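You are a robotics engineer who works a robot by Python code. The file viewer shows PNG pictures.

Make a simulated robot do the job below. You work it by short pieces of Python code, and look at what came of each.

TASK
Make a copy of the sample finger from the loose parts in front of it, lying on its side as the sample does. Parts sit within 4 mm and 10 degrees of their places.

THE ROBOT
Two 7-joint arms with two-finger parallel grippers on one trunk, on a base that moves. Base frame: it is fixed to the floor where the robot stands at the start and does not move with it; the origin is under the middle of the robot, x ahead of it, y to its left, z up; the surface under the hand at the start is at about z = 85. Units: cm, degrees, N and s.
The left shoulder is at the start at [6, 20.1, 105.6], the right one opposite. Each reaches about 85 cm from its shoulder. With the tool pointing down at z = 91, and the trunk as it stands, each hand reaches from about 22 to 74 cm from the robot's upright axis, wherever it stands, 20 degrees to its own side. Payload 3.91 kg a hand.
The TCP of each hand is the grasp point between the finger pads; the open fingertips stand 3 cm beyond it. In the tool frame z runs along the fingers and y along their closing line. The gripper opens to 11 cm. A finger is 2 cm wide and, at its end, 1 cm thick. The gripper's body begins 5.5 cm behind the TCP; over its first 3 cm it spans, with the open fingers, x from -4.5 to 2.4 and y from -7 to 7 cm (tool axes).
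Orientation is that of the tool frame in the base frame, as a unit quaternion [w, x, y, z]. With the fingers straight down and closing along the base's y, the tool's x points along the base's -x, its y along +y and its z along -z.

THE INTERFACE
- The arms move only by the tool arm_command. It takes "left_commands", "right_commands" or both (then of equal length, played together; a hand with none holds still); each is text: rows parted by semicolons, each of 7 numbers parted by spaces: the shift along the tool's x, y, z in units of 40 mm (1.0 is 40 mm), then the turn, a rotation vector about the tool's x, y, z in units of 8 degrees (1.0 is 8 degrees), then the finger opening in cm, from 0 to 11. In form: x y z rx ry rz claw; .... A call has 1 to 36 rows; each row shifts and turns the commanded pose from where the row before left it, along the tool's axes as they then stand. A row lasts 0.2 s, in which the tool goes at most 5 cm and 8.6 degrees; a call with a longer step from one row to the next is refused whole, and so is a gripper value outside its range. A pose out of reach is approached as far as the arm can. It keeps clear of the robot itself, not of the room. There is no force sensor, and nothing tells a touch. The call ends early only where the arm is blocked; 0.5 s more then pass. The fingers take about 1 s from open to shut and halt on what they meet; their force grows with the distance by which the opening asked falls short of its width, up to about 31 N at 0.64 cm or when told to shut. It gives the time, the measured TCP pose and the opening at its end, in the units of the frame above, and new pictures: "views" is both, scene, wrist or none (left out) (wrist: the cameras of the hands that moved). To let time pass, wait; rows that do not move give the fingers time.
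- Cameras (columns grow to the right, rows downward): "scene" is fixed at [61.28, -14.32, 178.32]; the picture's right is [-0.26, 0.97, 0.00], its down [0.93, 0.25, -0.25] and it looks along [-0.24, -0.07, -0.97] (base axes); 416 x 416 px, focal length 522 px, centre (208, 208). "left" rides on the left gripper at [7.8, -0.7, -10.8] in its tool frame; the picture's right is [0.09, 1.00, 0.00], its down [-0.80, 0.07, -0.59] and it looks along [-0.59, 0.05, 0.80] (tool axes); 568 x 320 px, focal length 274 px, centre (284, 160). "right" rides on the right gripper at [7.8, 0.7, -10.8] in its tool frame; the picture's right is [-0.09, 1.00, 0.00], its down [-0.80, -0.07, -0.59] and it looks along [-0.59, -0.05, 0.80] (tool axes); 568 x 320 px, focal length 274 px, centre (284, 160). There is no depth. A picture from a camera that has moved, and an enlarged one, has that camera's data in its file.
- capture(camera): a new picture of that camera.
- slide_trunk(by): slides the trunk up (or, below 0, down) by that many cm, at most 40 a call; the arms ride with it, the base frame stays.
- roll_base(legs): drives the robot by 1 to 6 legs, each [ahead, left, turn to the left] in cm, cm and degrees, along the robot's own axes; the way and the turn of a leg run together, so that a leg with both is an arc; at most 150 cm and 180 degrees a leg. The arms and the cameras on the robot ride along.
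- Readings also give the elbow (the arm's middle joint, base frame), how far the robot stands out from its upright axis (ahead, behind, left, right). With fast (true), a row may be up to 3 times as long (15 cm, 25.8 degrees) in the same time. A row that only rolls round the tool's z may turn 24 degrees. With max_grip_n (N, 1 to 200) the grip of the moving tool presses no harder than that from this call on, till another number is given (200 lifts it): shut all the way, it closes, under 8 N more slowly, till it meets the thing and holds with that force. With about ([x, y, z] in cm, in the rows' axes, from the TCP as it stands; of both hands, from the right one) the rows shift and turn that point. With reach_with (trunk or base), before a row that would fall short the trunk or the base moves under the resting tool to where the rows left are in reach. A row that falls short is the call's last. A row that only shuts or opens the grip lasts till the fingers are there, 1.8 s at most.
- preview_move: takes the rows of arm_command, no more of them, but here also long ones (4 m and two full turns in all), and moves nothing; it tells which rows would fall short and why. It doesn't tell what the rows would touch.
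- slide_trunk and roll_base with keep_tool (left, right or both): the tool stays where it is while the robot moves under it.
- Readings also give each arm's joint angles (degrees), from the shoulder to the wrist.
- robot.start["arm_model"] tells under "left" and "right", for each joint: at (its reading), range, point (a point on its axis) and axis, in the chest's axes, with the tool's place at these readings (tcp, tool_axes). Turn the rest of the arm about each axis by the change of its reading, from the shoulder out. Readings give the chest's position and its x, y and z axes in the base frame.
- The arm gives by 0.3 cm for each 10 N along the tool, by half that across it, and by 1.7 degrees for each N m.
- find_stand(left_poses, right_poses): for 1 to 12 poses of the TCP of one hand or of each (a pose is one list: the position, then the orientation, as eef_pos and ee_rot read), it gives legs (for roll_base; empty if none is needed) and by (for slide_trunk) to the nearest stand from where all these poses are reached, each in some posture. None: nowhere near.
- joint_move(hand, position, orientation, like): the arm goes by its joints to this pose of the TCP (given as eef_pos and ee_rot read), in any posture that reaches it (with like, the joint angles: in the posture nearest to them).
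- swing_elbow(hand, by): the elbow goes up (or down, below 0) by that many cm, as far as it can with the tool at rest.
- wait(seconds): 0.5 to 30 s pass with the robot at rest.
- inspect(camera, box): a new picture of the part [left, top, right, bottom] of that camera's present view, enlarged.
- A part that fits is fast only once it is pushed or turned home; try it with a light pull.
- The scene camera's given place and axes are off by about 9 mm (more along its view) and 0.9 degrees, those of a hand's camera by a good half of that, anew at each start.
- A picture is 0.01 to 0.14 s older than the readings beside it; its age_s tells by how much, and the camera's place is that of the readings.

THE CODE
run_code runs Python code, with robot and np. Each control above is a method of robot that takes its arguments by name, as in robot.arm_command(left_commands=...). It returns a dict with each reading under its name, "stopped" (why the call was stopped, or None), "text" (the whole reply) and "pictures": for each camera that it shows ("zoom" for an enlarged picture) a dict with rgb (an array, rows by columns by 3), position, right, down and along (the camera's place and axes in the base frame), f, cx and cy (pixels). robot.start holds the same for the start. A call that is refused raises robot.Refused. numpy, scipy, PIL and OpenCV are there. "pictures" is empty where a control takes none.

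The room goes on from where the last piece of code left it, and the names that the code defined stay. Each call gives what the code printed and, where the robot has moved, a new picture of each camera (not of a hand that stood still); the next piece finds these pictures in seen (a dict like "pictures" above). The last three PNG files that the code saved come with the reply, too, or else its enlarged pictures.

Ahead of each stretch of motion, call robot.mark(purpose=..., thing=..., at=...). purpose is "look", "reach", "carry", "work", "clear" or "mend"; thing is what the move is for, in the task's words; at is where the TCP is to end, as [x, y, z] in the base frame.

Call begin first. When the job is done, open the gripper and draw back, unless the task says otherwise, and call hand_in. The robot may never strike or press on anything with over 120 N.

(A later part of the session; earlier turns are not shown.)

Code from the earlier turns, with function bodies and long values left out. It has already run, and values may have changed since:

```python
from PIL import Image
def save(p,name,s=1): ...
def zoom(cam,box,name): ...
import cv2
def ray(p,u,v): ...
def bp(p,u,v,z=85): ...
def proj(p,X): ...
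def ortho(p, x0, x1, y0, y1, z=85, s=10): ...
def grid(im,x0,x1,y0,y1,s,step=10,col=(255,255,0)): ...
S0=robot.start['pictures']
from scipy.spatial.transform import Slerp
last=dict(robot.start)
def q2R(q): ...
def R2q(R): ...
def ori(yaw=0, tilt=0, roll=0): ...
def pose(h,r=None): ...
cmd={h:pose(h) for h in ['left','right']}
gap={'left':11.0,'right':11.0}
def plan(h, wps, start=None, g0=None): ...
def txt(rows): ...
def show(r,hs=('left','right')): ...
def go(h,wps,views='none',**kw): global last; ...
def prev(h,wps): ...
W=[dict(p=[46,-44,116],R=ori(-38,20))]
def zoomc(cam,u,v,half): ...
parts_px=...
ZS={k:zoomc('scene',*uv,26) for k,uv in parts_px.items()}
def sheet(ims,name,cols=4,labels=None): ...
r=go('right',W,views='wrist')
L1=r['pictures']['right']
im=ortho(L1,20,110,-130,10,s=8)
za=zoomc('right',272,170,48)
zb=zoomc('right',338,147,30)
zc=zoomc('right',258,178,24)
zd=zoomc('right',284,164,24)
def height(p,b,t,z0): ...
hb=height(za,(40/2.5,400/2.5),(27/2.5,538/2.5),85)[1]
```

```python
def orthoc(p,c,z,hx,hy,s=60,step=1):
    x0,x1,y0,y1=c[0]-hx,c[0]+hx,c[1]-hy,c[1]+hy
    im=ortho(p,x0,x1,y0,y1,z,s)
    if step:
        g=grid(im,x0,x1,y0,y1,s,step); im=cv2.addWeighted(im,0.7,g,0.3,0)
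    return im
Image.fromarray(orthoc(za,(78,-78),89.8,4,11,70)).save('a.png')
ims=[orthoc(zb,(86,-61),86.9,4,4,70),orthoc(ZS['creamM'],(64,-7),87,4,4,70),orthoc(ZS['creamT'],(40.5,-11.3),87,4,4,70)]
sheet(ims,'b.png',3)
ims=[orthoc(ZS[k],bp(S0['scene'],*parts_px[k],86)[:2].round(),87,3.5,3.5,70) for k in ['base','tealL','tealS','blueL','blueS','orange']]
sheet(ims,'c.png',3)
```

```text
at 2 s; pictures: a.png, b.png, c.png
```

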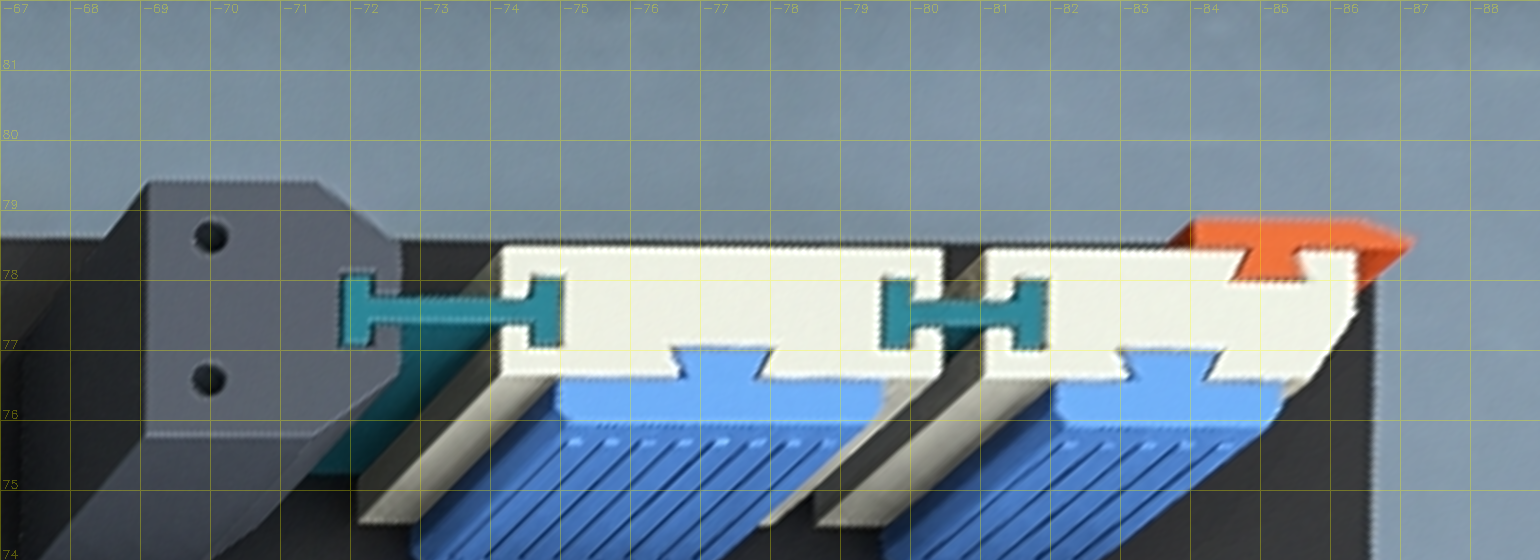

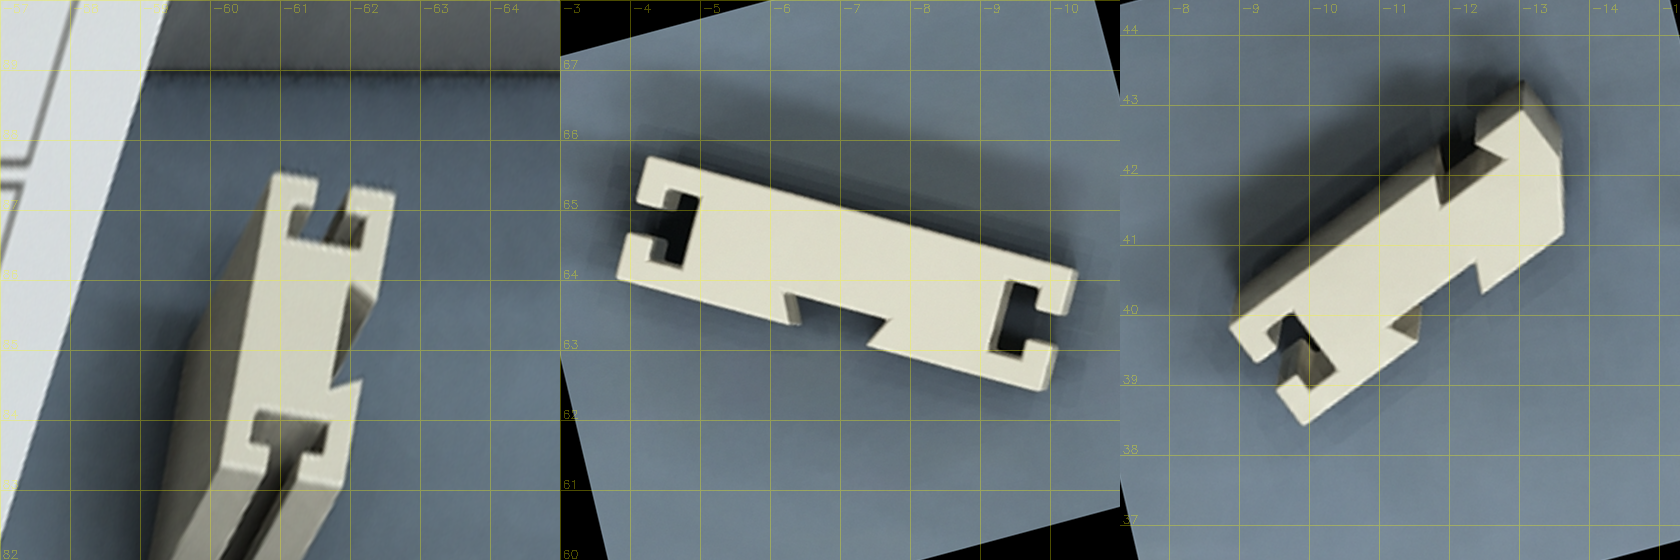

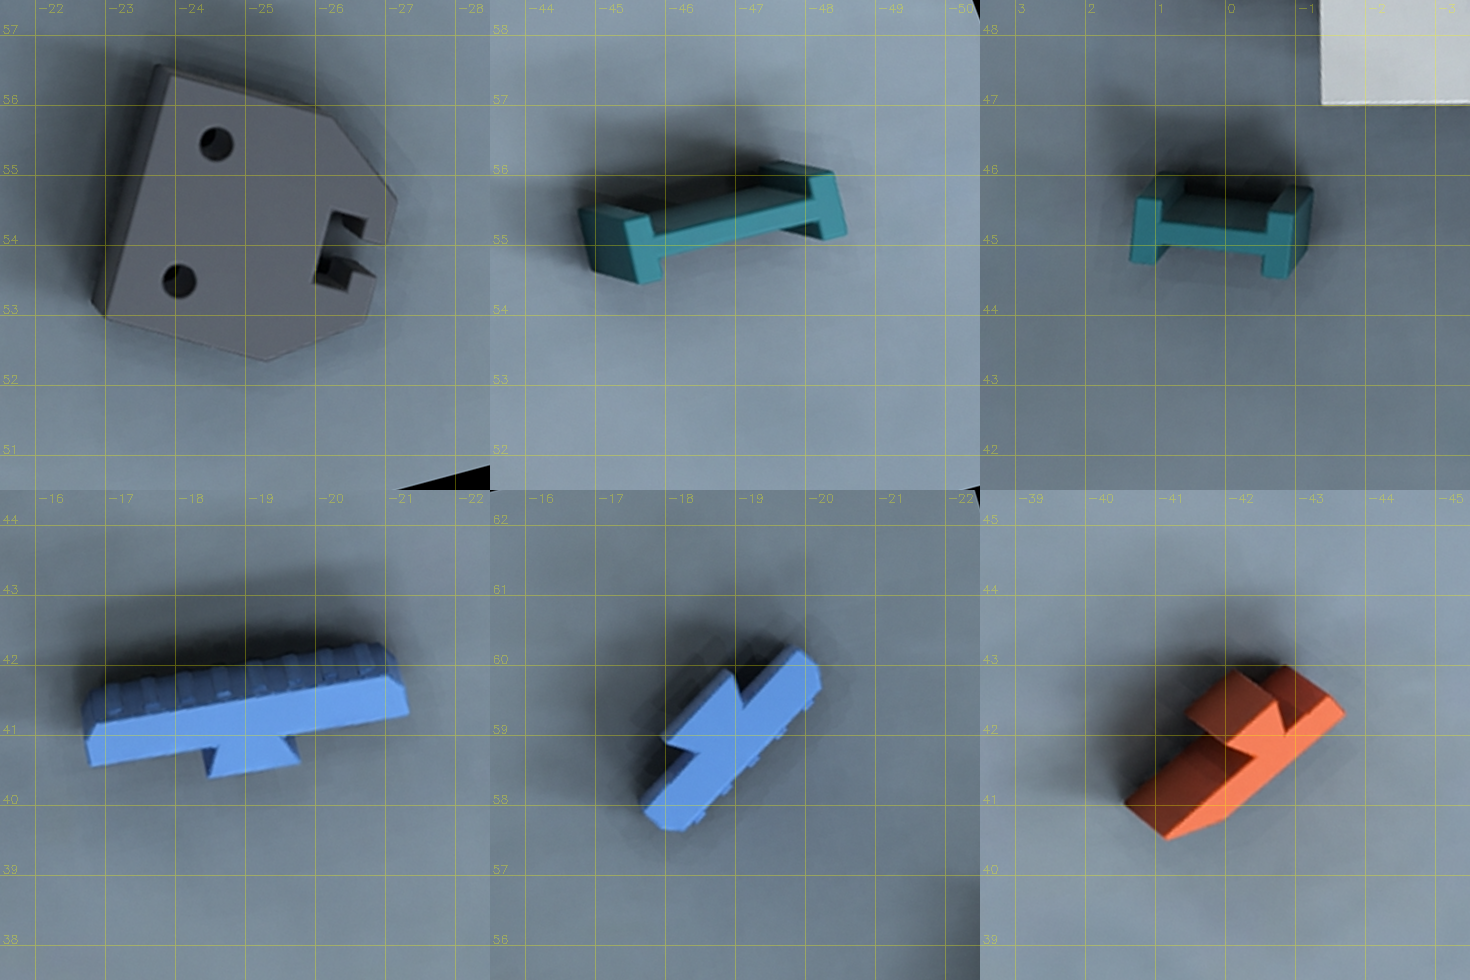

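```python
lib=r'''
import numpy as np, cv2
from scipy.spatial.transform import Rotation as Rot
from scipy.optimize import least_squares
from scipy.ndimage import map_coordinates, gaussian_filter1d
from PIL import Image
DIM=dict(H=2.0,wn=0.215,lp=0.38,ws=0.52,dp=0.86,hw=0.48,ht=0.40,wb=0.175,LL=3.15,LS=2.35,
 bw=0.9,LM=6.3,LT=5.3,dm=0.53,db=0.73,dd=0.47,BL=3.6,BW=1.8,Bc=1.2,Bf=0.9,
 Tp=2.65,Tn=4.1,nm=0.38,nb=0.56,nd=0.47,Tc1=0.9,Tc2=0.9,
 PL=4.55,PS=3.2,pt=0.62,pc=0.2,pm=0.47,pb=0.68,pd=0.45,
 N0=1.12,N1=1.3,N2=2.1,Nt=0.45,Ne=0.12,qm=0.33,qb=0.52,qd=0.45)
def tslot(D,s0,sg):
    # opening at s0, going in along sg; from t>0 to t<0
    return [(s0,D['wn']),(s0+sg*D['lp'],D['wn']),(s0+sg*D['lp'],D['ws']),(s0+sg*D['dp'],D['ws']),(s0+sg*D['dp'],-D['ws']),(s0+sg*D['lp'],-D['ws']),(s0+sg*D['lp'],-D['wn']),(s0,-D['wn'])]
def poly(name,D):
    b=D['bw']
    if name=='base':   # origin: middle of the front face; +s toward the tip
        P=[(-D['BL'],D['BW']),(-D['BL'],-D['BW']),(-D['Bc'],-D['BW']),(0,-D['Bf'])]+tslot(D,0,-1)[::-1]+[(0,D['Bf']),(-D['Bc'],D['BW'])]
    elif name in('tealL','tealS'):  # origin: centre
        L=(D['LL'] if name=='tealL' else D['LS'])/2; w,t,e=D['hw'],D['ht'],D['wb']
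        P=[(-L,w),(-L,-w),(-L+t,-w),(-L+t,-e),(L-t,-e),(L-t,-w),(L,-w),(L,w),(L-t,w),(L-t,e),(-L+t,e),(-L+t,w)]
    elif name=='creamM': # origin: centre
        L=D['LM']/2
        P=[(-L,b)]+tslot(D,-L,1)+[(-L,-b),(-D['dm'],-b),(-D['db'],-b+D['dd']),(D['db'],-b+D['dd']),(D['dm'],-b),(L,-b)]+tslot(D,L,-1)[::-1]+[(L,b)]
    elif name=='creamT': # origin: centre
        L=D['LT']/2; c=-L+D['Tp']; n=-L+D['Tn']
        P=[(-L,b)]+tslot(D,-L,1)+[(-L,-b),(c-D['dm'],-b),(c-D['db'],-b+D['dd']),(c+D['db'],-b+D['dd']),(c+D['dm'],-b),(L-D['Tc1'],-b),(L,-b+D['Tc2']),(L,b),(n+D['nm'],b),(n+D['nb'],b-D['nd']),(n-D['nb'],b-D['nd']),(n-D['nm'],b)]
    elif name in('blueL','blueS'): # origin: middle of the back face, dovetail toward +t
        L=(D['PL'] if name=='blueL' else D['PS'])/2; t,c=D['pt'],D['pc']
        P=[(-L,0),(-L,-t+c),(-L+c,-t),(L-c,-t),(L,-t+c),(L,0),(D['pm'],0),(D['pb'],D['pd']),(-D['pb'],D['pd']),(-D['pm'],0)]
    elif name=='orange': # origin: root of the dovetail, dovetail toward -t
        P=[(-D['N0'],D['Nt']),(-D['N0'],0),(-D['qm'],0),(-D['qb'],-D['qd']),(D['qb'],-D['qd']),(D['qm'],0),(D['N2'],0),(D['N2'],D['Ne']),(D['N1'],D['Nt'])]
    return np.array(P,float)
def inpoly(P,Q):
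    x,y=Q[...,0],Q[...,1]; c=np.zeros(x.shape,bool)
    for (x1,y1),(x2,y2) in zip(P,np.roll(P,-1,0)):
        if y1==y2: continue
        c^=((y1>y)!=(y2>y))&(x<(x2-x1)*(y-y1)/(y2-y1)+x1)
    return c
def T_(p,R): 
    T=np.eye(4); T[:3,:3]=R.as_matrix(); T[:3,3]=p; return T
def Tpl(x,y,yaw,z): return T_([x,y,z],Rot.from_euler('z',yaw,degrees=True))
def Tv(v): return T_(v[:3],Rot.from_rotvec(np.radians(v[3:6])))
def vT(T): return np.r_[T[:3,3],np.degrees(Rot.from_matrix(T[:3,:3]).as_rotvec())]
def ap(T,X): return np.asarray(X)@T[:3,:3].T+T[:3,3]
inv=np.linalg.inv
def camT(p):
    M=np.stack([p['right'],p['down'],p['along']],1); return T_(p['position'],Rot.from_matrix(M))
def pj(Tc,K,X):
    Y=ap(inv(Tc),X); return np.stack([K[1]+K[0]*Y[...,0]/Y[...,2],K[2]+K[0]*Y[...,1]/Y[...,2]],-1)
def Kof(p): return (p['f'],p['cx'],p['cy'])
def samples(P,H,sp,kinds='tbv',mg=0.06):
    # rows: kind(0 top,1 bottom,2 vertical), vertex index, fraction
    S=[]
    for i in range(len(P)):
        l=np.linalg.norm(P[(i+1)%len(P)]-P[i])
        if l>2*mg+0.02:
            n=max(1,int((l-2*mg)/sp)); fs=(mg+(np.arange(n)+.5)/n*(l-2*mg))/l
            if 't' in kinds: S+=[(0,i,f) for f in fs]
            if 'b' in kinds: S+=[(1,i,f) for f in fs]
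        if 'v' in kinds:
            n=max(1,int((H-0.4)/sp/2)); S+=[(2,i,f) for f in (0.2+(np.arange(n)+.5)/n*(H-0.4))/H]
    return np.array(S)
def spts(P,H,S):
    k=S[:,0].astype(int); i=S[:,1].astype(int); f=S[:,2]
    A=P[i]; B=P[(i+1)%len(P)]
    xy=np.where((k==2)[:,None],A,A+(B-A)*f[:,None]); z=np.where(k==0,H,np.where(k==1,0,f*H))
    d=B-A; d=d/np.linalg.norm(d,axis=1)[:,None]
    t=np.where((k==2)[:,None],np.array([0,0,1.]),np.c_[d,np.zeros(len(d))])
    return np.c_[xy,z],t
def hidden(X,C,prisms):
    # X world points, C camera place, prisms: (P,z0,z1,T)
    d=C-X; d/=np.linalg.norm(d,axis=1)[:,None]
    ts=np.r_[np.arange(0.04,3,0.04),np.arange(3,9,0.15)]
    Q=X[:,None,:]+d[:,None,:]*ts[None,:,None]
    h=np.zeros(len(X),bool)
    for P,z0,z1,T in prisms:
        q=ap(inv(T),Q); m=(q[...,2]>z0)&(q[...,2]<z1)&(q[...,0]>P[:,0].min())&(q[...,0]<P[:,0].max())&(q[...,1]>P[:,1].min())&(q[...,1]<P[:,1].max())
        if m.any():
            ins=np.zeros(m.shape,bool); ins[m]=inpoly(P,q[m][:,:2]); h|=ins.any(1)
    return h
def edges(img,uv,tg,rng,thr=4.0,sig=0.8):
    n=np.stack([-tg[:,1],tg[:,0]],1); st=0.25
    o=np.arange(-rng-3,rng+3+1e-6,st)
    prof=np.zeros((len(uv),len(o),3))
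    offs=(-2,-1,0,1,2)
    for a in offs:
        Q=uv[:,None,:]+n[:,None,:]*o[None,:,None]+tg[:,None,:]*a-0.5
        for c in range(3): prof[...,c]+=map_coordinates(img[...,c],[Q[...,1],Q[...,0]],order=1,mode='nearest')/len(offs)
    g=np.linalg.norm(gaussian_filter1d(prof,sig/st,axis=1,order=1)/st,axis=2)
    pk=np.zeros(g.shape,bool); pk[:,1:-1]=(g[:,1:-1]>=g[:,:-2])&(g[:,1:-1]>g[:,2:]); pk&=(np.abs(o)<=rng)[None]
    sc=np.where(pk,g*np.exp(-0.5*(o/(0.8*rng))**2)[None],0)
    j=np.clip(sc.argmax(1),1,len(o)-2); ii=np.arange(len(uv))
    a,b,c=g[ii,j-1],g[ii,j],g[ii,j+1]
    off=o[j]+st*0.5*(a-c)/np.minimum(a-2*b+c,-1e-9)
    ok=(sc.max(1)>0)&(b>thr)
    return uv+n*off[:,None],n,ok,b
def match(pic,Tc,name,T,D,prisms,rng,kinds='tbv',sp=None,thr=4.0,mask=None):
    K=Kof(pic); img=np.asarray(pic['rgb'],float); P=poly(name,D); H=D['H']
    dist=np.linalg.norm(T[:3,3]-Tc[:3,3]); ppc=K[0]/dist
    S=samples(P,H,sp or max(0.06,4/ppc),kinds,mg=max(0.06,2.0/ppc))
    if len(S)==0: return None
    X,t=spts(P,H,S); Xw=ap(T,X); tw=t@T[:3,:3].T
    uv=pj(Tc,K,Xw); tg=pj(Tc,K,Xw+tw*0.01)-uv; ln=np.linalg.norm(tg,axis=1); tg/=ln[:,None]
    ok=(uv[:,0]>4)&(uv[:,0]<img.shape[1]-4)&(uv[:,1]>4)&(uv[:,1]<img.shape[0]-4)&(ln>0.002*ppc)&(ap(inv(Tc),Xw)[:,2]>0)
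    if ok.sum()==0: return None
    ok[ok]=~hidden(Xw[ok],Tc[:3,3],[(P,0,H,T)]+prisms)
    if mask is not None: ok&=mask(S,X,uv)
    if ok.sum()==0: return None
    S,uv,tg=S[ok],uv[ok],tg[ok]
    e,n,ok,st=edges(img,uv,tg,rng,thr)
    if ok.sum()==0: return None
    return dict(name=name,S=S[ok],e=e[ok],n=n[ok],st=st[ok],K=K,ppc=ppc)
def resid(m,Tc,T,D):
    X,_=spts(poly(m['name'],D),D['H'],m['S'])
    return ((pj(Tc,m['K'],ap(T,X))-m['e'])*m['n']).sum(1)
def draw(pic,Tc,objs,D,prisms=[],s=2,ms=None):
    img=np.asarray(pic['rgb']).astype(np.uint8); img=cv2.resize(img,None,fx=s,fy=s,interpolation=cv2.INTER_CUBIC); K=Kof(pic)
    allp=[(poly(n,D),0,D['H'],T) for n,T in objs]+prisms
    for n,T in objs:
        P=poly(n,D); ppc=K[0]/np.linalg.norm(T[:3,3]-Tc[:3,3])
        S=samples(P,D['H'],max(0.02,3/ppc/s),'tbv',0.0); X,_=spts(P,D['H'],S); Xw=ap(T,X)
        uv=pj(Tc,K,Xw)*s; ok=(uv[:,0]>0)&(uv[:,0]<img.shape[1])&(uv[:,1]>0)&(uv[:,1]<img.shape[0])
        if ok.sum()==0: continue
        uv=uv[ok][~hidden(Xw[ok],Tc[:3,3],allp)]
        img[uv[:,1].astype(int),uv[:,0].astype(int)]=(255,0,255)
    for m in ms or []:
        for e in m['e']: cv2.circle(img,(int(e[0]*s),int(e[1]*s)),1,(255,255,0),-1)
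    return img
'''
open('lib.py','w').write(lib); exec(lib)
D=dict(DIM)
PS={'base':[54.0,-27.0,-104.5],'tealL':[55.27,-47.0,-76],'tealS':[45.08,0.2,-96],'creamM':[64.1,-7.1,-104.5],'creamT':[40.65,-11.4,-55],
    'blueL':[40.93,-19.05,99.5],'blueS':[59.05,-18.85,-45],'orange':[41.85,-42.65,131]}
Ts0=camT(S0['scene'])
def fit1(pic,Tc,name,x0,z,D,rngs=(8,5,3,2),prisms=[],kinds='tbv'):
    x=np.array(x0,float)
    for rng in rngs:
        m=match(pic,Tc,name,Tpl(*x,z),D,prisms,rng,kinds)
        s=least_squares(lambda v:resid(m,Tc,Tpl(*v,z),D),x,loss='cauchy',f_scale=max(0.5,rng/4)); x=s.x
    return x,m,np.median(np.abs(s.fun))
ims=[]
for k in PS:
    x,m,e=fit1(ZS[k],Ts0,k,PS[k],85,D); PS[k]=x; print(k,x.round(2),len(m['e']),round(e,2))
    ims.append(draw(ZS[k],Ts0,[(k,Tpl(*x,85))],D,s=2)[166:666,166:666])
sheet(ims,'a.png',4)
```

```text
base [  53.76  -26.94 -105.17] 220 0.47
tealL [ 55.27 -47.04 -76.92] 149 0.59
tealS [ 45.12   0.23 -96.2 ] 133 0.78
creamM [  64.1    -7.05 -104.97] 269 0.72
creamT [ 40.7 -11.5 -53.3] 281 0.67
blueL [ 40.91 -19.06  99.39] 160 0.43
blueS [ 59.08 -18.8  -44.01] 93 0.34
orange [ 41.89 -42.61 130.55] 116 1.2
at 2 s; pictures: a.png
```

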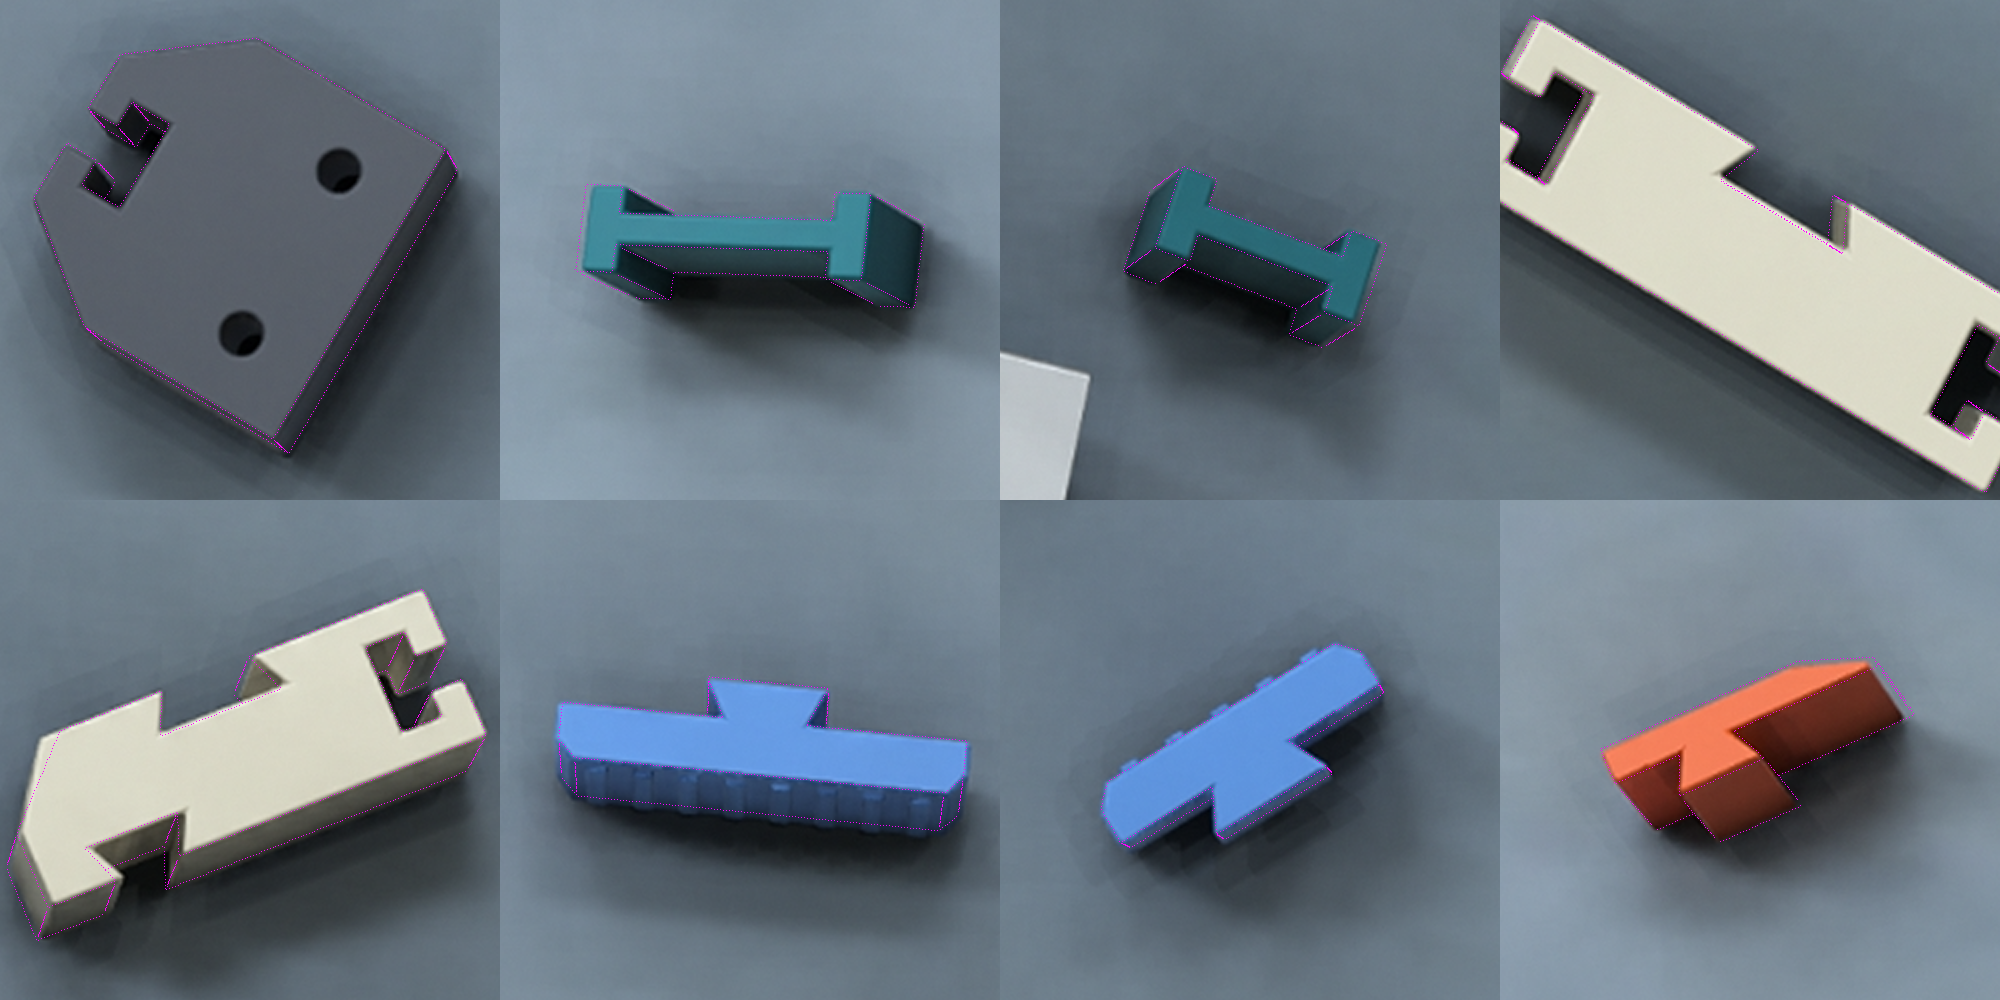

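```python
def zoomat(cam,Tc,X,half):
    K=(522.3,208,208) if cam=='scene' else (274.2,284,160)
    uv=pj(Tc,K,np.array(X,float)); return zoomc(cam,uv[0],uv[1],half)
TL0=camT(S0['left']); TR0=camT(S0['right'])
lpx={'base':(98,107),'blueL':(115,27),'creamT':(169,29),'tealS':(249,69),'creamM':(208,162)}
ZL={k:zoomc('left',*uv,48) for k,uv in lpx.items()}
PL={};ims=[]
for k in ZL:
    c=bp(S0['left'],*lpx[k],86); c0=bp(S0['scene'],*parts_px[k],86)
    x0=PS[k]+np.r_[c[:2]-c0[:2],0]
    x,m,e=fit1(ZL[k],TL0,k,x0,85,D,(14,10,6,4,2)); PL[k]=x; print('L',k,x.round(2),(x-PS[k]).round(2),len(m['e']),round(e,2))
    ims.append(draw(ZL[k],TL0,[(k,Tpl(*x,85))],D,s=1))
sheet(ims,'a.png',3)
rpx={'base':(309,131),'blueL':(351,46),'creamT':(409,37),'tealS':(483,64),'blueS':(344,152),'orange':(185,61)}
PR={}
for k in rpx:
    c=bp(S0['right'],*rpx[k],86); c0=bp(S0['scene'],*parts_px[k],86)
    x0=PS[k]+np.r_[c[:2]-c0[:2],0]
    x,m,e=fit1(S0['right'],TR0,k,x0,85,D,(3,2,1.5)); PR[k]=x; print('R',k,x.round(2),(x-PS[k]).round(2),len(m['e']),round(e,2))
Image.fromarray(draw(S0['right'],TR0,[(k,Tpl(*x,85)) for k,x in PR.items()],D,s=4)[:720,600:2100]).save('b.png')
```

```text
L base [  51.72  -25.31 -105.77] [-2.04  1.63 -0.6 ] 158 0.35
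L blueL [ 39.13 -17.32  98.15] [-1.78  1.74 -1.23] 145 0.57
L creamT [ 39.08  -9.92 -54.43] [-1.63  1.58 -1.13] 235 0.5
L tealS [ 43.65   1.52 -97.58] [-1.47  1.29 -1.37] 102 0.62
L creamM [  62.19   -5.98 -106.19] [-1.91  1.06 -1.22] 186 0.21
R base [  51.28  -25.77 -100.94] [-2.48  1.18  4.23] 21 0.36
R blueL [ 38.44 -17.7   98.71] [-2.47  1.36 -0.68] 17 0.13
R creamT [ 38.34 -10.16 -54.29] [-2.37  1.34 -0.98] 30 0.29
R tealS [  42.94    1.3  -100.77] [-2.18  1.07 -4.56] 12 0.34
R blueS [ 56.59 -17.78 -42.76] [-2.49  1.01  1.24] 12 0.19
R orange [ 38.88 -40.91 130.75] [-3.01  1.7   0.19] 16 0.21
at 2 s; pictures: a.png, b.png
```

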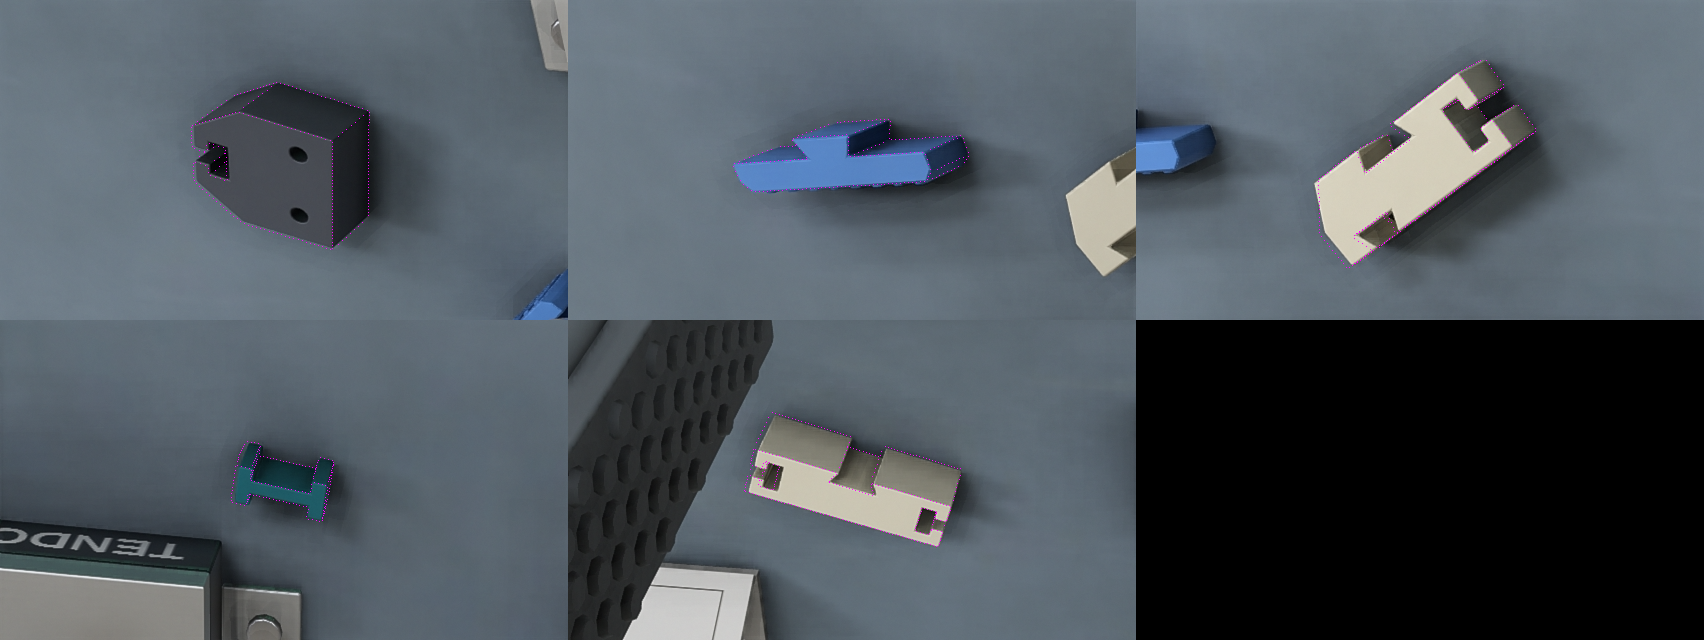

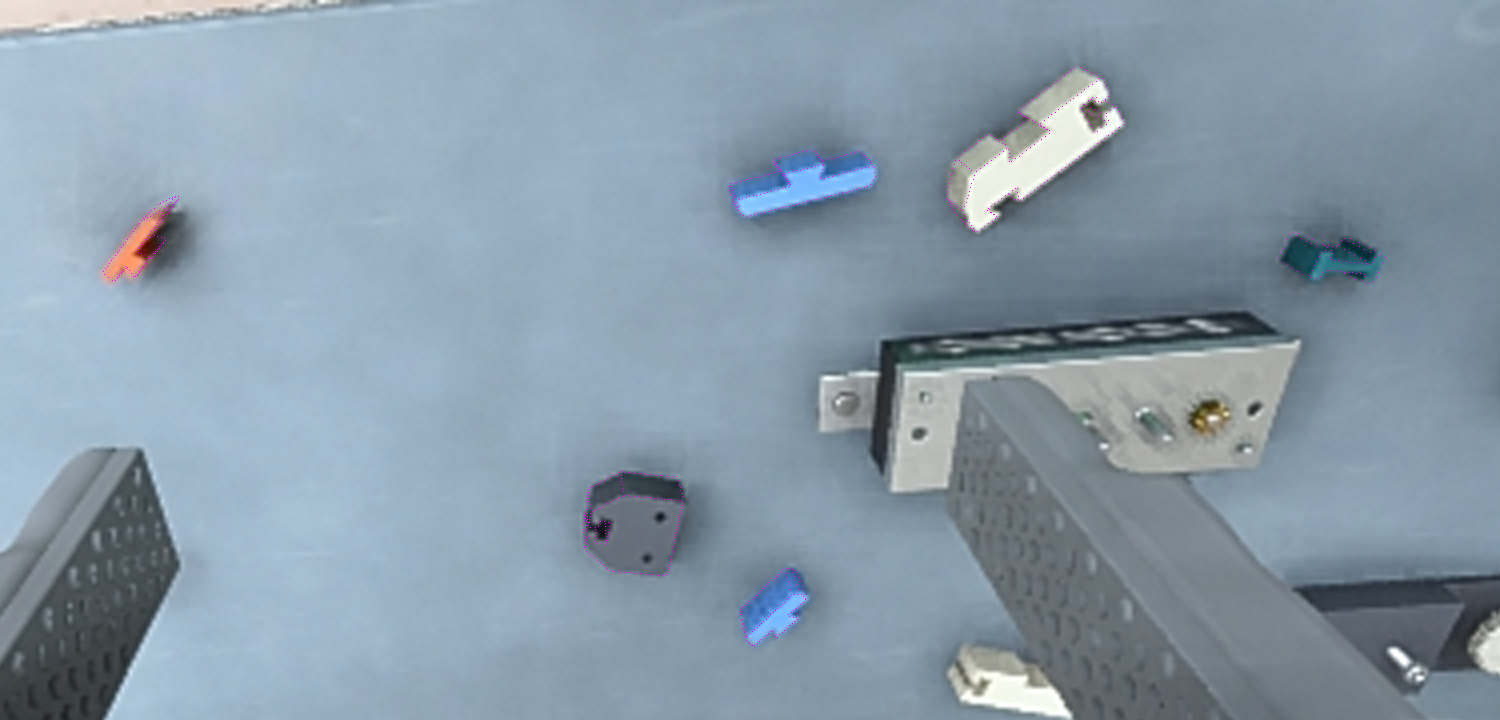

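```python
lib2=r'''
class BA:
    def __init__(s):
        s.x={}; s.x0={}; s.sg={}; s.obs=[]; s.views={}; s.inst={}; s.extra=[]
    def add(s,k,v,sg):
        s.x[k]=np.array(v,float).ravel().copy(); s.x0[k]=s.x[k].copy(); s.sg[k]=np.broadcast_to(np.array(sg,float),s.x[k].shape).copy()
    def D(s): return dict(zip(s.dk,s.x['dim']))
    def tool(s,v):
        V=s.views[v]; return V['T']@Tv(s.x['v:'+v])
    def cam(s,v):
        V=s.views[v]
        if V['cam']=='scene': return V['T']@Tv(s.x['scene'])
        return s.tool(v)@s.mount(V['cam'])
    def mount(s,c): return s.M[c]@Tv(s.x[c])
    def obj(s,i,v=None):
        I=s.inst[i]; x=s.x['o:'+i]
        if I['kind']=='table': return Tpl(*x,s.x['tz'][0])
        if I['kind']=='free': return I['T']@Tv(x)
        if I['kind']=='held': return s.tool(v)@I['T']@Tv(x)
    def deps(s,o):
        V=s.views[o['v']]; d=['dim',V['cam'],'o:'+o['i']]
        if V['cam']!='scene': d.append('v:'+o['v'])
        if s.inst[o['i']]['kind']=='table': d.append('tz')
        return d
    def res(s,o): return resid(o['m'],s.cam(o['v']),s.obj(o['i'],o['v']),s.D())
    def prisms(s,o):
        D=s.D(); V=s.views[o['v']]; pr=[]
        for j in o.get('occ',[]): pr.append((poly(s.inst[j]['name'],D),0,D['H'],s.obj(j,o['v'])))
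        if V['cam']!='scene' and V.get('gap') is not None: pr+=fingerprisms(s.tool(o['v']),V['gap'])
        return pr
    def rematch(s,o,rng):
        o['m']=match(o['pic'],s.cam(o['v']),s.inst[o['i']]['name'],s.obj(o['i'],o['v']),s.D(),s.prisms(o),rng,o.get('kinds','tbv'),thr=o.get('thr',3.0),mask=o.get('mask'))
    def solve(s,obs=None,free=None,c=0.7,it=4,spx=2.0):
        obs=[o for o in (s.obs if obs is None else obs) if o.get('m') is not None]
        keys=[]
        for o in obs:
            for k in s.deps(o):
                if k not in keys and (free is None or free(k)): keys.append(k)
        ex=[e for e in s.extra if any(k in keys for k in e['deps'])]
        for e in ex:
            for k in e['deps']:
                if k not in keys and (free is None or free(k)): keys.append(k)
        ix={};n=0
        for k in keys: ix[k]=np.arange(n,n+len(s.x[k])); n+=len(s.x[k])
        for _ in range(it):
            Hh=np.zeros((n,n)); g=np.zeros(n)
            for k in keys:
                Hh[ix[k],ix[k]]+=1/s.sg[k]**2; g[ix[k]]+=(s.x[k]-s.x0[k])/s.sg[k]**2
            for o in obs+ex:
                isx='fun' in o
                f=(lambda:o['fun'](s)) if isx else (lambda:s.res(o))
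                r=f(); cols=[];J=[]
                for k in (o['deps'] if isx else s.deps(o)):
                    if k not in ix: continue
                    for j in range(len(s.x[k])):
                        s.x[k][j]+=1e-4; J.append((f()-r)/1e-4); s.x[k][j]-=1e-4; cols.append(ix[k][j])
                if not J: continue
                J=np.array(J).T
                w=np.ones(len(r)) if isx else o.get('w',1.0)/spx**2/(1+(r/c)**2)*np.clip(o['m']['st']/8,0.2,1)
                Hh[np.ix_(cols,cols)]+=J.T@(J*w[:,None]); g[cols]+=J.T@(r*w)
            dx=-np.linalg.solve(Hh,g)
            for k in keys: s.x[k]+=dx[ix[k]]
        s.cov=np.linalg.inv(Hh); s.ix=ix
    def sd(s,k): return np.sqrt(np.diag(s.cov)[s.ix[k]])
    def run(s,obs=None,rngs=(4,2.5),free=None):
        for rng in rngs:
            for o in (s.obs if obs is None else obs): s.rematch(o,rng)
            s.solve(obs,free,c=max(0.7,rng/3),it=3)
    def report(s,obs=None):
        for o in (s.obs if obs is None else obs):
            if o.get('m') is None: print(o['v'],o['i'],'none'); continue
            r=s.res(o); print(o['v'],o['i'],len(r),'med %.2f'%np.median(np.abs(r)),end=' | ')
        print()
    def pic(s,pic,v,ids,sc=2,ms=None):
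        o=dict(v=v); return draw(pic,s.cam(v),[(s.inst[i]['name'],s.obj(i,v)) for i in ids],s.D(),s.prisms(o),sc,ms)
def fingerprisms(T,gap,m=0.08):
    pr=[]
    for sg in (1,-1):
        a,b=sorted([sg*(gap/2-m*0.5),sg*(gap/2+1.1+m)])
        pr.append((np.array([(-1-m,a),(1+m,a),(1+m,b),(-1-m,b)]),-6,3+m,T))
        a,b=sorted([sg*(gap/2),sg*(gap/2+1.8)])
        pr.append((np.array([(-1.2,a),(1.2,a),(1.2,b),(-1.2,b)]),-6,0.8,T))
    pr.append((np.array([(-4.5,-7),(2.5,-7),(2.5,7),(-4.5,7)]),-8.5,-5.4,T))
    return pr
'''
open('lib2.py','w').write(lib2); exec(lib2)
B=BA(); B.dk=list(DIM); D0=dict(DIM); D0.update(Tc1=0.8,Tc2=0.95,N2=2.0,LL=3.12,LS=2.33)
B.add('dim',[D0[k] for k in B.dk],0.06)
B.add('tz',[85],0.7)
B.add('scene',np.zeros(6),[0.7,0.7,1.2,0.9,0.9,0.9])
for c in ['left','right']: B.add(c,np.zeros(6),[0.35,0.35,0.5,0.5,0.5,0.5])
def Ttool(h,r): return T_(*pose(h,r))
B.M={c:inv(Ttool(c,robot.start))@camT(S0[c]) for c in ['left','right']}
print(B.M['right'].round(3)); print((inv(Ttool('right',last))@camT(L1)).round(3))
def addview(v,h,r):
    B.views[v]=dict(cam=h,T=Ttool(h,r),gap=r[h+'_finger_gap']); B.add('v:'+v,np.zeros(6),[0.03]*3+[0.1]*3)
def addinst(i,name,x,sg=(3,3,20)):
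    B.inst[i]=dict(name=name,kind='table'); B.add('o:'+i,x,sg)
B.views['S']=dict(cam='scene',T=Ts0)
addview('L0','left',robot.start); addview('R0','right',robot.start); addview('R1','right',last)
for k in PS:
    addinst(k,k,PS[k]+[-2.1,1.4,-1])
    o=dict(v='S',i=k,pic=ZS[k]); o['m']=fit1(ZS[k],Ts0,k,PS[k],85,D0,(3,))[1]; B.obs.append(o)
for k in PL:
    o=dict(v='L0',i=k,pic=ZL[k]); o['m']=fit1(ZL[k],TL0,k,PL[k],85,D0,(3,))[1]; B.obs.append(o)
for k in PR:
    o=dict(v='R0',i=k,pic=S0['right'],w=2); o['m']=fit1(S0['right'],TR0,k,PR[k],85,D0,(1.5,))[1]; B.obs.append(o)
import time; t=time.time()
B.solve(c=50,it=3,free=lambda k:k!='dim'); B.solve(c=2,it=3,free=lambda k:k!='dim'); B.run(rngs=(3,2)); B.report(); print(time.time()-t)
for k in ['scene','left','right','tz']: print(k,B.x[k].round(2),B.sd(k).round(2))
for k in PS: print(k,B.x['o:'+k].round(2),B.sd('o:'+k).round(2))
print({k:round(v,3) for k,v in B.D().items()})
F1=[zoomc('right',170,135,48),zoomc('right',410,120,48)]
sheet([cv2.resize(f['rgb'],None,fx=1.5,fy=1.5) for f in F1],'a.png',2)
```

```text
[[-8.8000e-02 -8.0200e-01 -5.9100e-01  7.8000e+00]
 [ 9.9600e-01 -6.8000e-02 -5.5000e-02  6.5600e-01]
 [ 4.0000e-03 -5.9300e-01  8.0500e-01 -1.0904e+01]
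 [ 0.0000e+00  0.0000e+00  0.0000e+00  1.0000e+00]]
[[-9.000e-02 -8.000e-01 -5.930e-01  7.645e+00]
 [ 9.960e-01 -7.100e-02 -5.500e-02  6.020e-01]
 [ 1.000e-03 -5.950e-01  8.030e-01 -1.084e+01]
 [ 0.000e+00  0.000e+00  0.000e+00  1.000e+00]]
S base 225 med 0.20 | S tealL 162 med 0.28 | S tealS 141 med 0.30 | S creamM 325 med 0.20 | S creamT 320 med 0.21 | S blueL 200 med 0.30 | S blueS 113 med 0.33 | S orange 139 med 0.14 | L0 base 165 med 0.17 | L0 blueL 142 med 0.21 | L0 creamT 253 med 0.22 | L0 tealS 110 med 0.18 | L0 creamM 212 med 0.23 | R0 base 21 med 0.23 | R0 blueL 17 med 0.12 | R0 creamT 30 med 0.16 | R0 tealS 12 med 0.50 | R0 blueS 12 med 0.22 | R0 orange 16 med 0.29 | 
2.6174609661102295
scene [0.78 0.87 0.32 1.5  0.5  0.88] [0.33 0.33 0.38 0.1  0.14 0.31]
left [ 0.04 -0.16 -0.5   0.06 -0.25 -0.12] [0.26 0.27 0.31 0.11 0.21 0.27]
right [-0.19  0.16  0.06 -0.17 -0.19  0.01] [0.28 0.28 0.32 0.34 0.33 0.32]
tz [84.64] [0.33]
base [  51.64  -26.08 -105.89] [0.3  0.28 0.36]
tealL [ 52.79 -46.2  -77.63] [0.36 0.32 0.43]
tealS [ 43.41   1.27 -97.29] [0.28 0.26 0.52]
creamM [  62.32   -6.37 -105.96] [0.3  0.29 0.33]
creamT [ 38.74 -10.36 -54.36] [0.28 0.26 0.33]
blueL [ 38.84 -17.98  98.23] [0.28 0.26 0.35]
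blueS [ 57.12 -18.   -44.86] [0.3  0.28 0.46]
orange [ 39.38 -41.69 129.9 ] [0.34 0.3  0.52]
{'H': np.float64(1.989), 'wn': np.float64(0.224), 'lp': np.float64(0.386), 'ws': np.float64(0.534), 'dp': np.float64(0.883), 'hw': np.float64(0.47), 'ht': np.float64(0.372), 'wb': np.float64(0.158), 'LL': np.float64(3.092), 'LS': np.float64(2.276), 'bw': np.float64(0.905), 'LM': np.float64(6.278), 'LT': np.float64(5.269), 'dm': np.float64(0.565), 'db': np.float64(0.778), 'dd': np.float64(0.443), 'BL': np.float64(3.615), 'BW': np.float64(1.814), 'Bc': np.float64(1.215), 'Bf': np.float64(0.909), 'Tp': np.float64(2.635), 'Tn': np.float64(4.068), 'nm': np.float64(0.345), 'nb': np.float64(0.576), 'nd': np.float64(0.444), 'Tc1': np.float64(0.758), 'Tc2': np.float64(0.881), 'PL': np.float64(4.637), 'PS': np.float64(3.217), 'pt': np.float64(0.621), 'pc': np.float64(0.18), 'pm': np.float64(0.464), 'pb': np.float64(0.686), 'pd': np.float64(0.437), 'N0': np.float64(1.111), 'N1': np.float64(1.284), 'N2': np.float64(2.021), 'Nt': np.float64(0.382), 'Ne': np.float64(0.082), 'qm': np.float64(0.293), 'qb': np.float64(0.501), 'qd': np.float64(0.44)}
at 2 s; pictures: a.png
```

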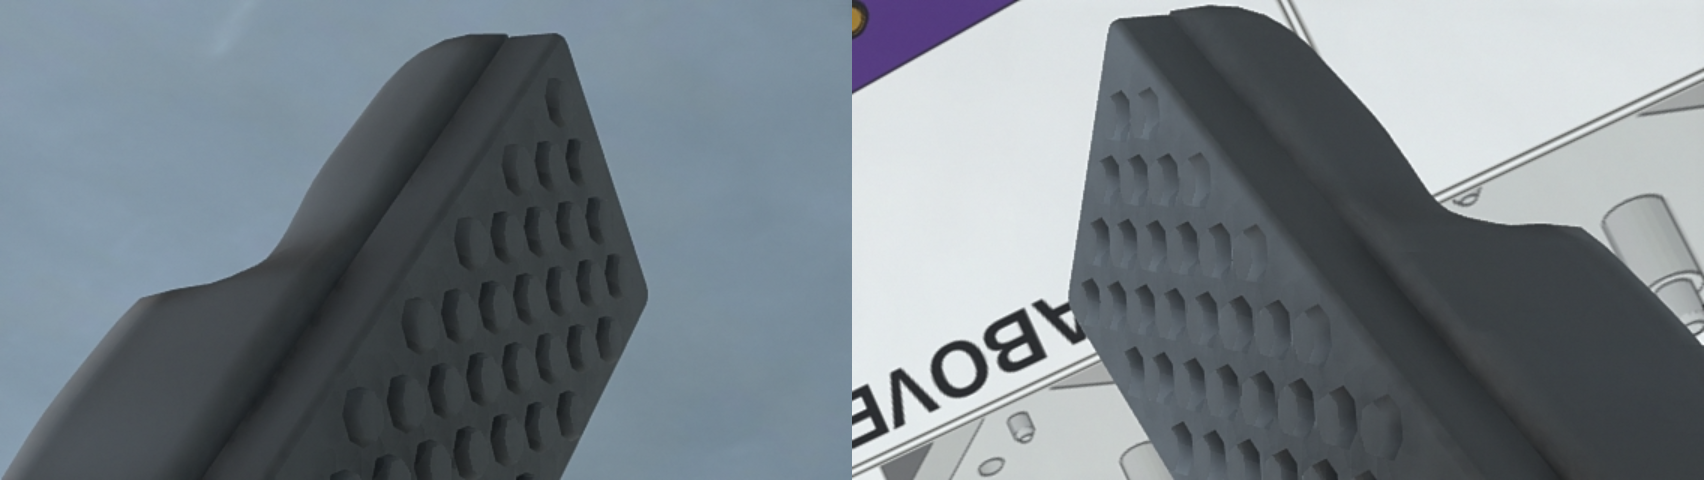

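```python
r=robot.capture(camera='right'); print(r.keys()); print(r['text'])
p=r['pictures']['right']
for q in [L1,p,za,F1[0]]: print(q['position'],q['right'],q['down'],q['along'],q['f'],q['cx'],q['cy'])
print(last['right_eef_pos'],last['right_ee_rot'])
M=B.M['right']
for f,uv,y in [(F1[0],(564,32),-5.5),(F1[0],(650,295),-5.5),(F1[1],(259,18),5.5),(F1[1],(216,297),5.5)]:
    d=M[:3,:3]@np.array([(uv[0]/1.5-f['cx'])/f['f'],(uv[1]/1.5-f['cy'])/f['f'],1]); o=M[:3,3]
    print((o+d*(3-o[2])/d[2]).round(2),(o+d*(y-o[1])/d[1]).round(2))
```

```text
dict_keys(['stopped', 'text', 'taken', 'pictures'])
taken
[ 37.61 -36.64 123.79] [0.6776 0.7349 0.0289] [ 0.3915 -0.3936  0.8317] [ 0.6226 -0.5523 -0.5544] 274.2 284.0 160.0
[ 37.61 -36.64 123.79] [0.6776 0.7349 0.0289] [ 0.3915 -0.3936  0.8317] [ 0.6226 -0.5523 -0.5544] 274.2 284.0 160.0
[ 37.61 -36.64 123.79] [0.6776 0.7349 0.0289] [ 0.3915 -0.3936  0.8317] [ 0.6226 -0.5523 -0.5544] 1622.1 355.0 100.8
[ 37.61 -36.64 123.79] [0.6776 0.7349 0.0289] [ 0.3915 -0.3936  0.8317] [ 0.6226 -0.5523 -0.5544] 1622.1 958.5 307.9
[45.83, -43.78, 116.19] [0.163, 0.319, 0.932, -0.056]
[ 1.41 -5.48  3.  ] [ 1.39 -5.5   3.04]
[-0.56 -5.49  3.  ] [-0.57 -5.5   3.03]
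[1.42 5.8  3.  ] [1.79 5.5  2.2 ]
[-0.5   5.79  3.  ] [-0.03  5.5   2.2 ]
at 2 s; pictures: none, as the robot has not moved
```

```python
def path(h,wps,g1=None,v=4.5,w=8.0,start=None,vend=0.35,rad=3.0,gspan=(0,0.7),v0=0.45):
    # flowing path: wps = [(p,R),...]; corners rounded, eased at both ends
    p0,R0=start or cmd[h]; P=[np.array(p0,float)]+[np.array(a,float) for a,_ in wps]; Rs=[R0]+[b for _,b in wps]
    pts=[];par=[]
    for i in range(len(P)-1):
        for t in np.linspace(0,1,200,endpoint=False): pts.append(P[i]+(P[i+1]-P[i])*t); par.append(i+t)
    pts.append(P[-1]); par.append(len(P)-1); pts=np.array(pts); par=np.array(par)
    for i in range(1,len(P)-1):
        la=np.linalg.norm(P[i]-P[i-1]); lb=np.linalg.norm(P[i+1]-P[i])
        if min(la,lb)<1e-3: continue
        fa=min(rad/la,0.45); fb=min(rad/lb,0.45); A=P[i]+(P[i-1]-P[i])*fa; C=P[i]+(P[i+1]-P[i])*fb
        m=(par>i-fa)&(par<i+fb); t=np.where(par[m]<i,0.5+(par[m]-i)/fa/2,0.5+(par[m]-i)/fb/2)[:,None]
        pts[m]=(1-t)**2*A+2*t*(1-t)*P[i]+t**2*C
    sl=Slerp(np.arange(len(P)),Rot.concatenate(Rs)); RR=sl(par)
    c=np.maximum(np.linalg.norm(np.diff(pts,axis=0),axis=1)/v,np.degrees((RR[:-1].inv()*RR[1:]).magnitude())/w)+1e-9
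    s=np.r_[0,np.cumsum(c)]; Ltot=s[-1]
    n=1
    while True:
        k=np.arange(n); sp=np.minimum(1,np.minimum(v0+0.35*k,vend+0.3*(n-1-k)))
        if sp.sum()>=Ltot: break
        n+=1
    ss=np.cumsum(sp)/sp.sum()*Ltot; out=[]; g0=gap[h]; g1=g0 if g1 is None else g1
    for j,x in enumerate(ss):
        q=np.array([np.interp(x,s,pts[:,a]) for a in range(3)]); R=sl(min(np.interp(x,s,par),len(P)-1))
        out.append(dict(p=q,R=R,n=1,g=g1 if (j+1)/n>gspan[0] else g0))
    out[-1].update(p=P[-1],R=Rs[-1]); return out
Mn={}
Mn['right']=T_([7.75,0.66,-10.84],Rot.from_matrix([B.M['right'][:3,:3],(inv(Ttool('right',last))@camT(L1))[:3,:3]]).mean())
def uvec(a): return np.array([np.cos(np.radians(a)),np.sin(np.radians(a))])
x=B.x['o:tealL']; g=x[:2]+1.35*uvec(x[2])
W=path('right',[([g[0],g[1],100],ori(x[2]+5)),([g[0],g[1],93],ori(x[2]))],g1=4.0)
prev('right',W)
robot.mark(purpose='reach',thing='long teal link',at=[g[0],g[1],93])
r=go('right',W,views='wrist')
```

```text
9 every row is in reach
t 4.6 stopped None
right [ 52.91 -47.64  93.05] gap 4.0 err [-0.17 -0.12  0.05] rot err [ 0.05  0.25 -0.03] J [25.8, 40.8, -0.5, 65.3, -19.4, 66.2, 58.2]
at 5 s; pictures: scene, right
```

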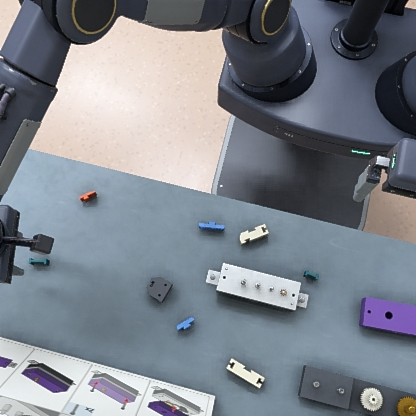

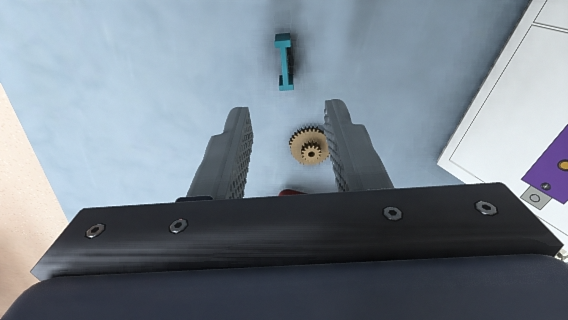

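```python
LOG=[]
def logview(v,h,r=None):
    r=r or last
    p=r['pictures'].get(h) if r.get('pictures') else None
    if p is None: p=robot.capture(camera=h)['pictures'][h]
    Tc=camT(p)@inv(Mn[h]); Te=Ttool(h,r); Tm=T_(*cmd[h])
    LOG.append(dict(v=v,Tc=Tc,Te=Te,Tm=Tm,J=r[h+'_joint angles'],pic=p))
    B.views[v]=dict(cam=h,T=Tc,gap=r[h+'_finger_gap']); B.add('v:'+v,np.zeros(6),[0.03]*3+[0.1]*3)
    print(v,'cam-cmd',(Tc[:3,3]-Tm[:3,3]).round(3),vT(inv(Tm)@Tc)[3:].round(2),'eef-cam(tool)',vT(inv(Tc)@Te).round(2))
    return p
B.M['right']=Mn['right']
B.views['R0']['T']=camT(S0['right'])@inv(Mn['right']); B.views['R1']['T']=camT(L1)@inv(Mn['right'])
p=logview('R2','right')
Z=[zoomc('right',285,62,62)]
F2=[zoomc('right',240,128,48),zoomc('right',338,122,48)]
o=dict(v='R2',i='tealL',pic=Z[0])
x,m,e=fit1(Z[0],B.cam('R2'),'tealL',B.x['o:tealL'],B.x['tz'][0],B.D(),(30,20,12,8,4)); print(x,e); o['m']=m; B.obs.append(o)
Image.fromarray(draw(Z[0],B.cam('R2'),[('tealL',Tpl(*x,B.x['tz'][0]))],B.D(),s=3)).save('b.png')
sheet([cv2.resize(f['rgb'],None,fx=1.5,fy=1.5) for f in F2],'a.png',2)
```

```text
R2 cam-cmd [-0.093 -0.026  0.253] [ 0.01  0.05 -0.05] eef-cam(tool) [-0.08 -0.1   0.2   0.22  0.05  0.08]
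[ 52.5321373  -46.05066707 -77.23730465] 0.8903612999505941
at 5 s; pictures: b.png, a.png
```

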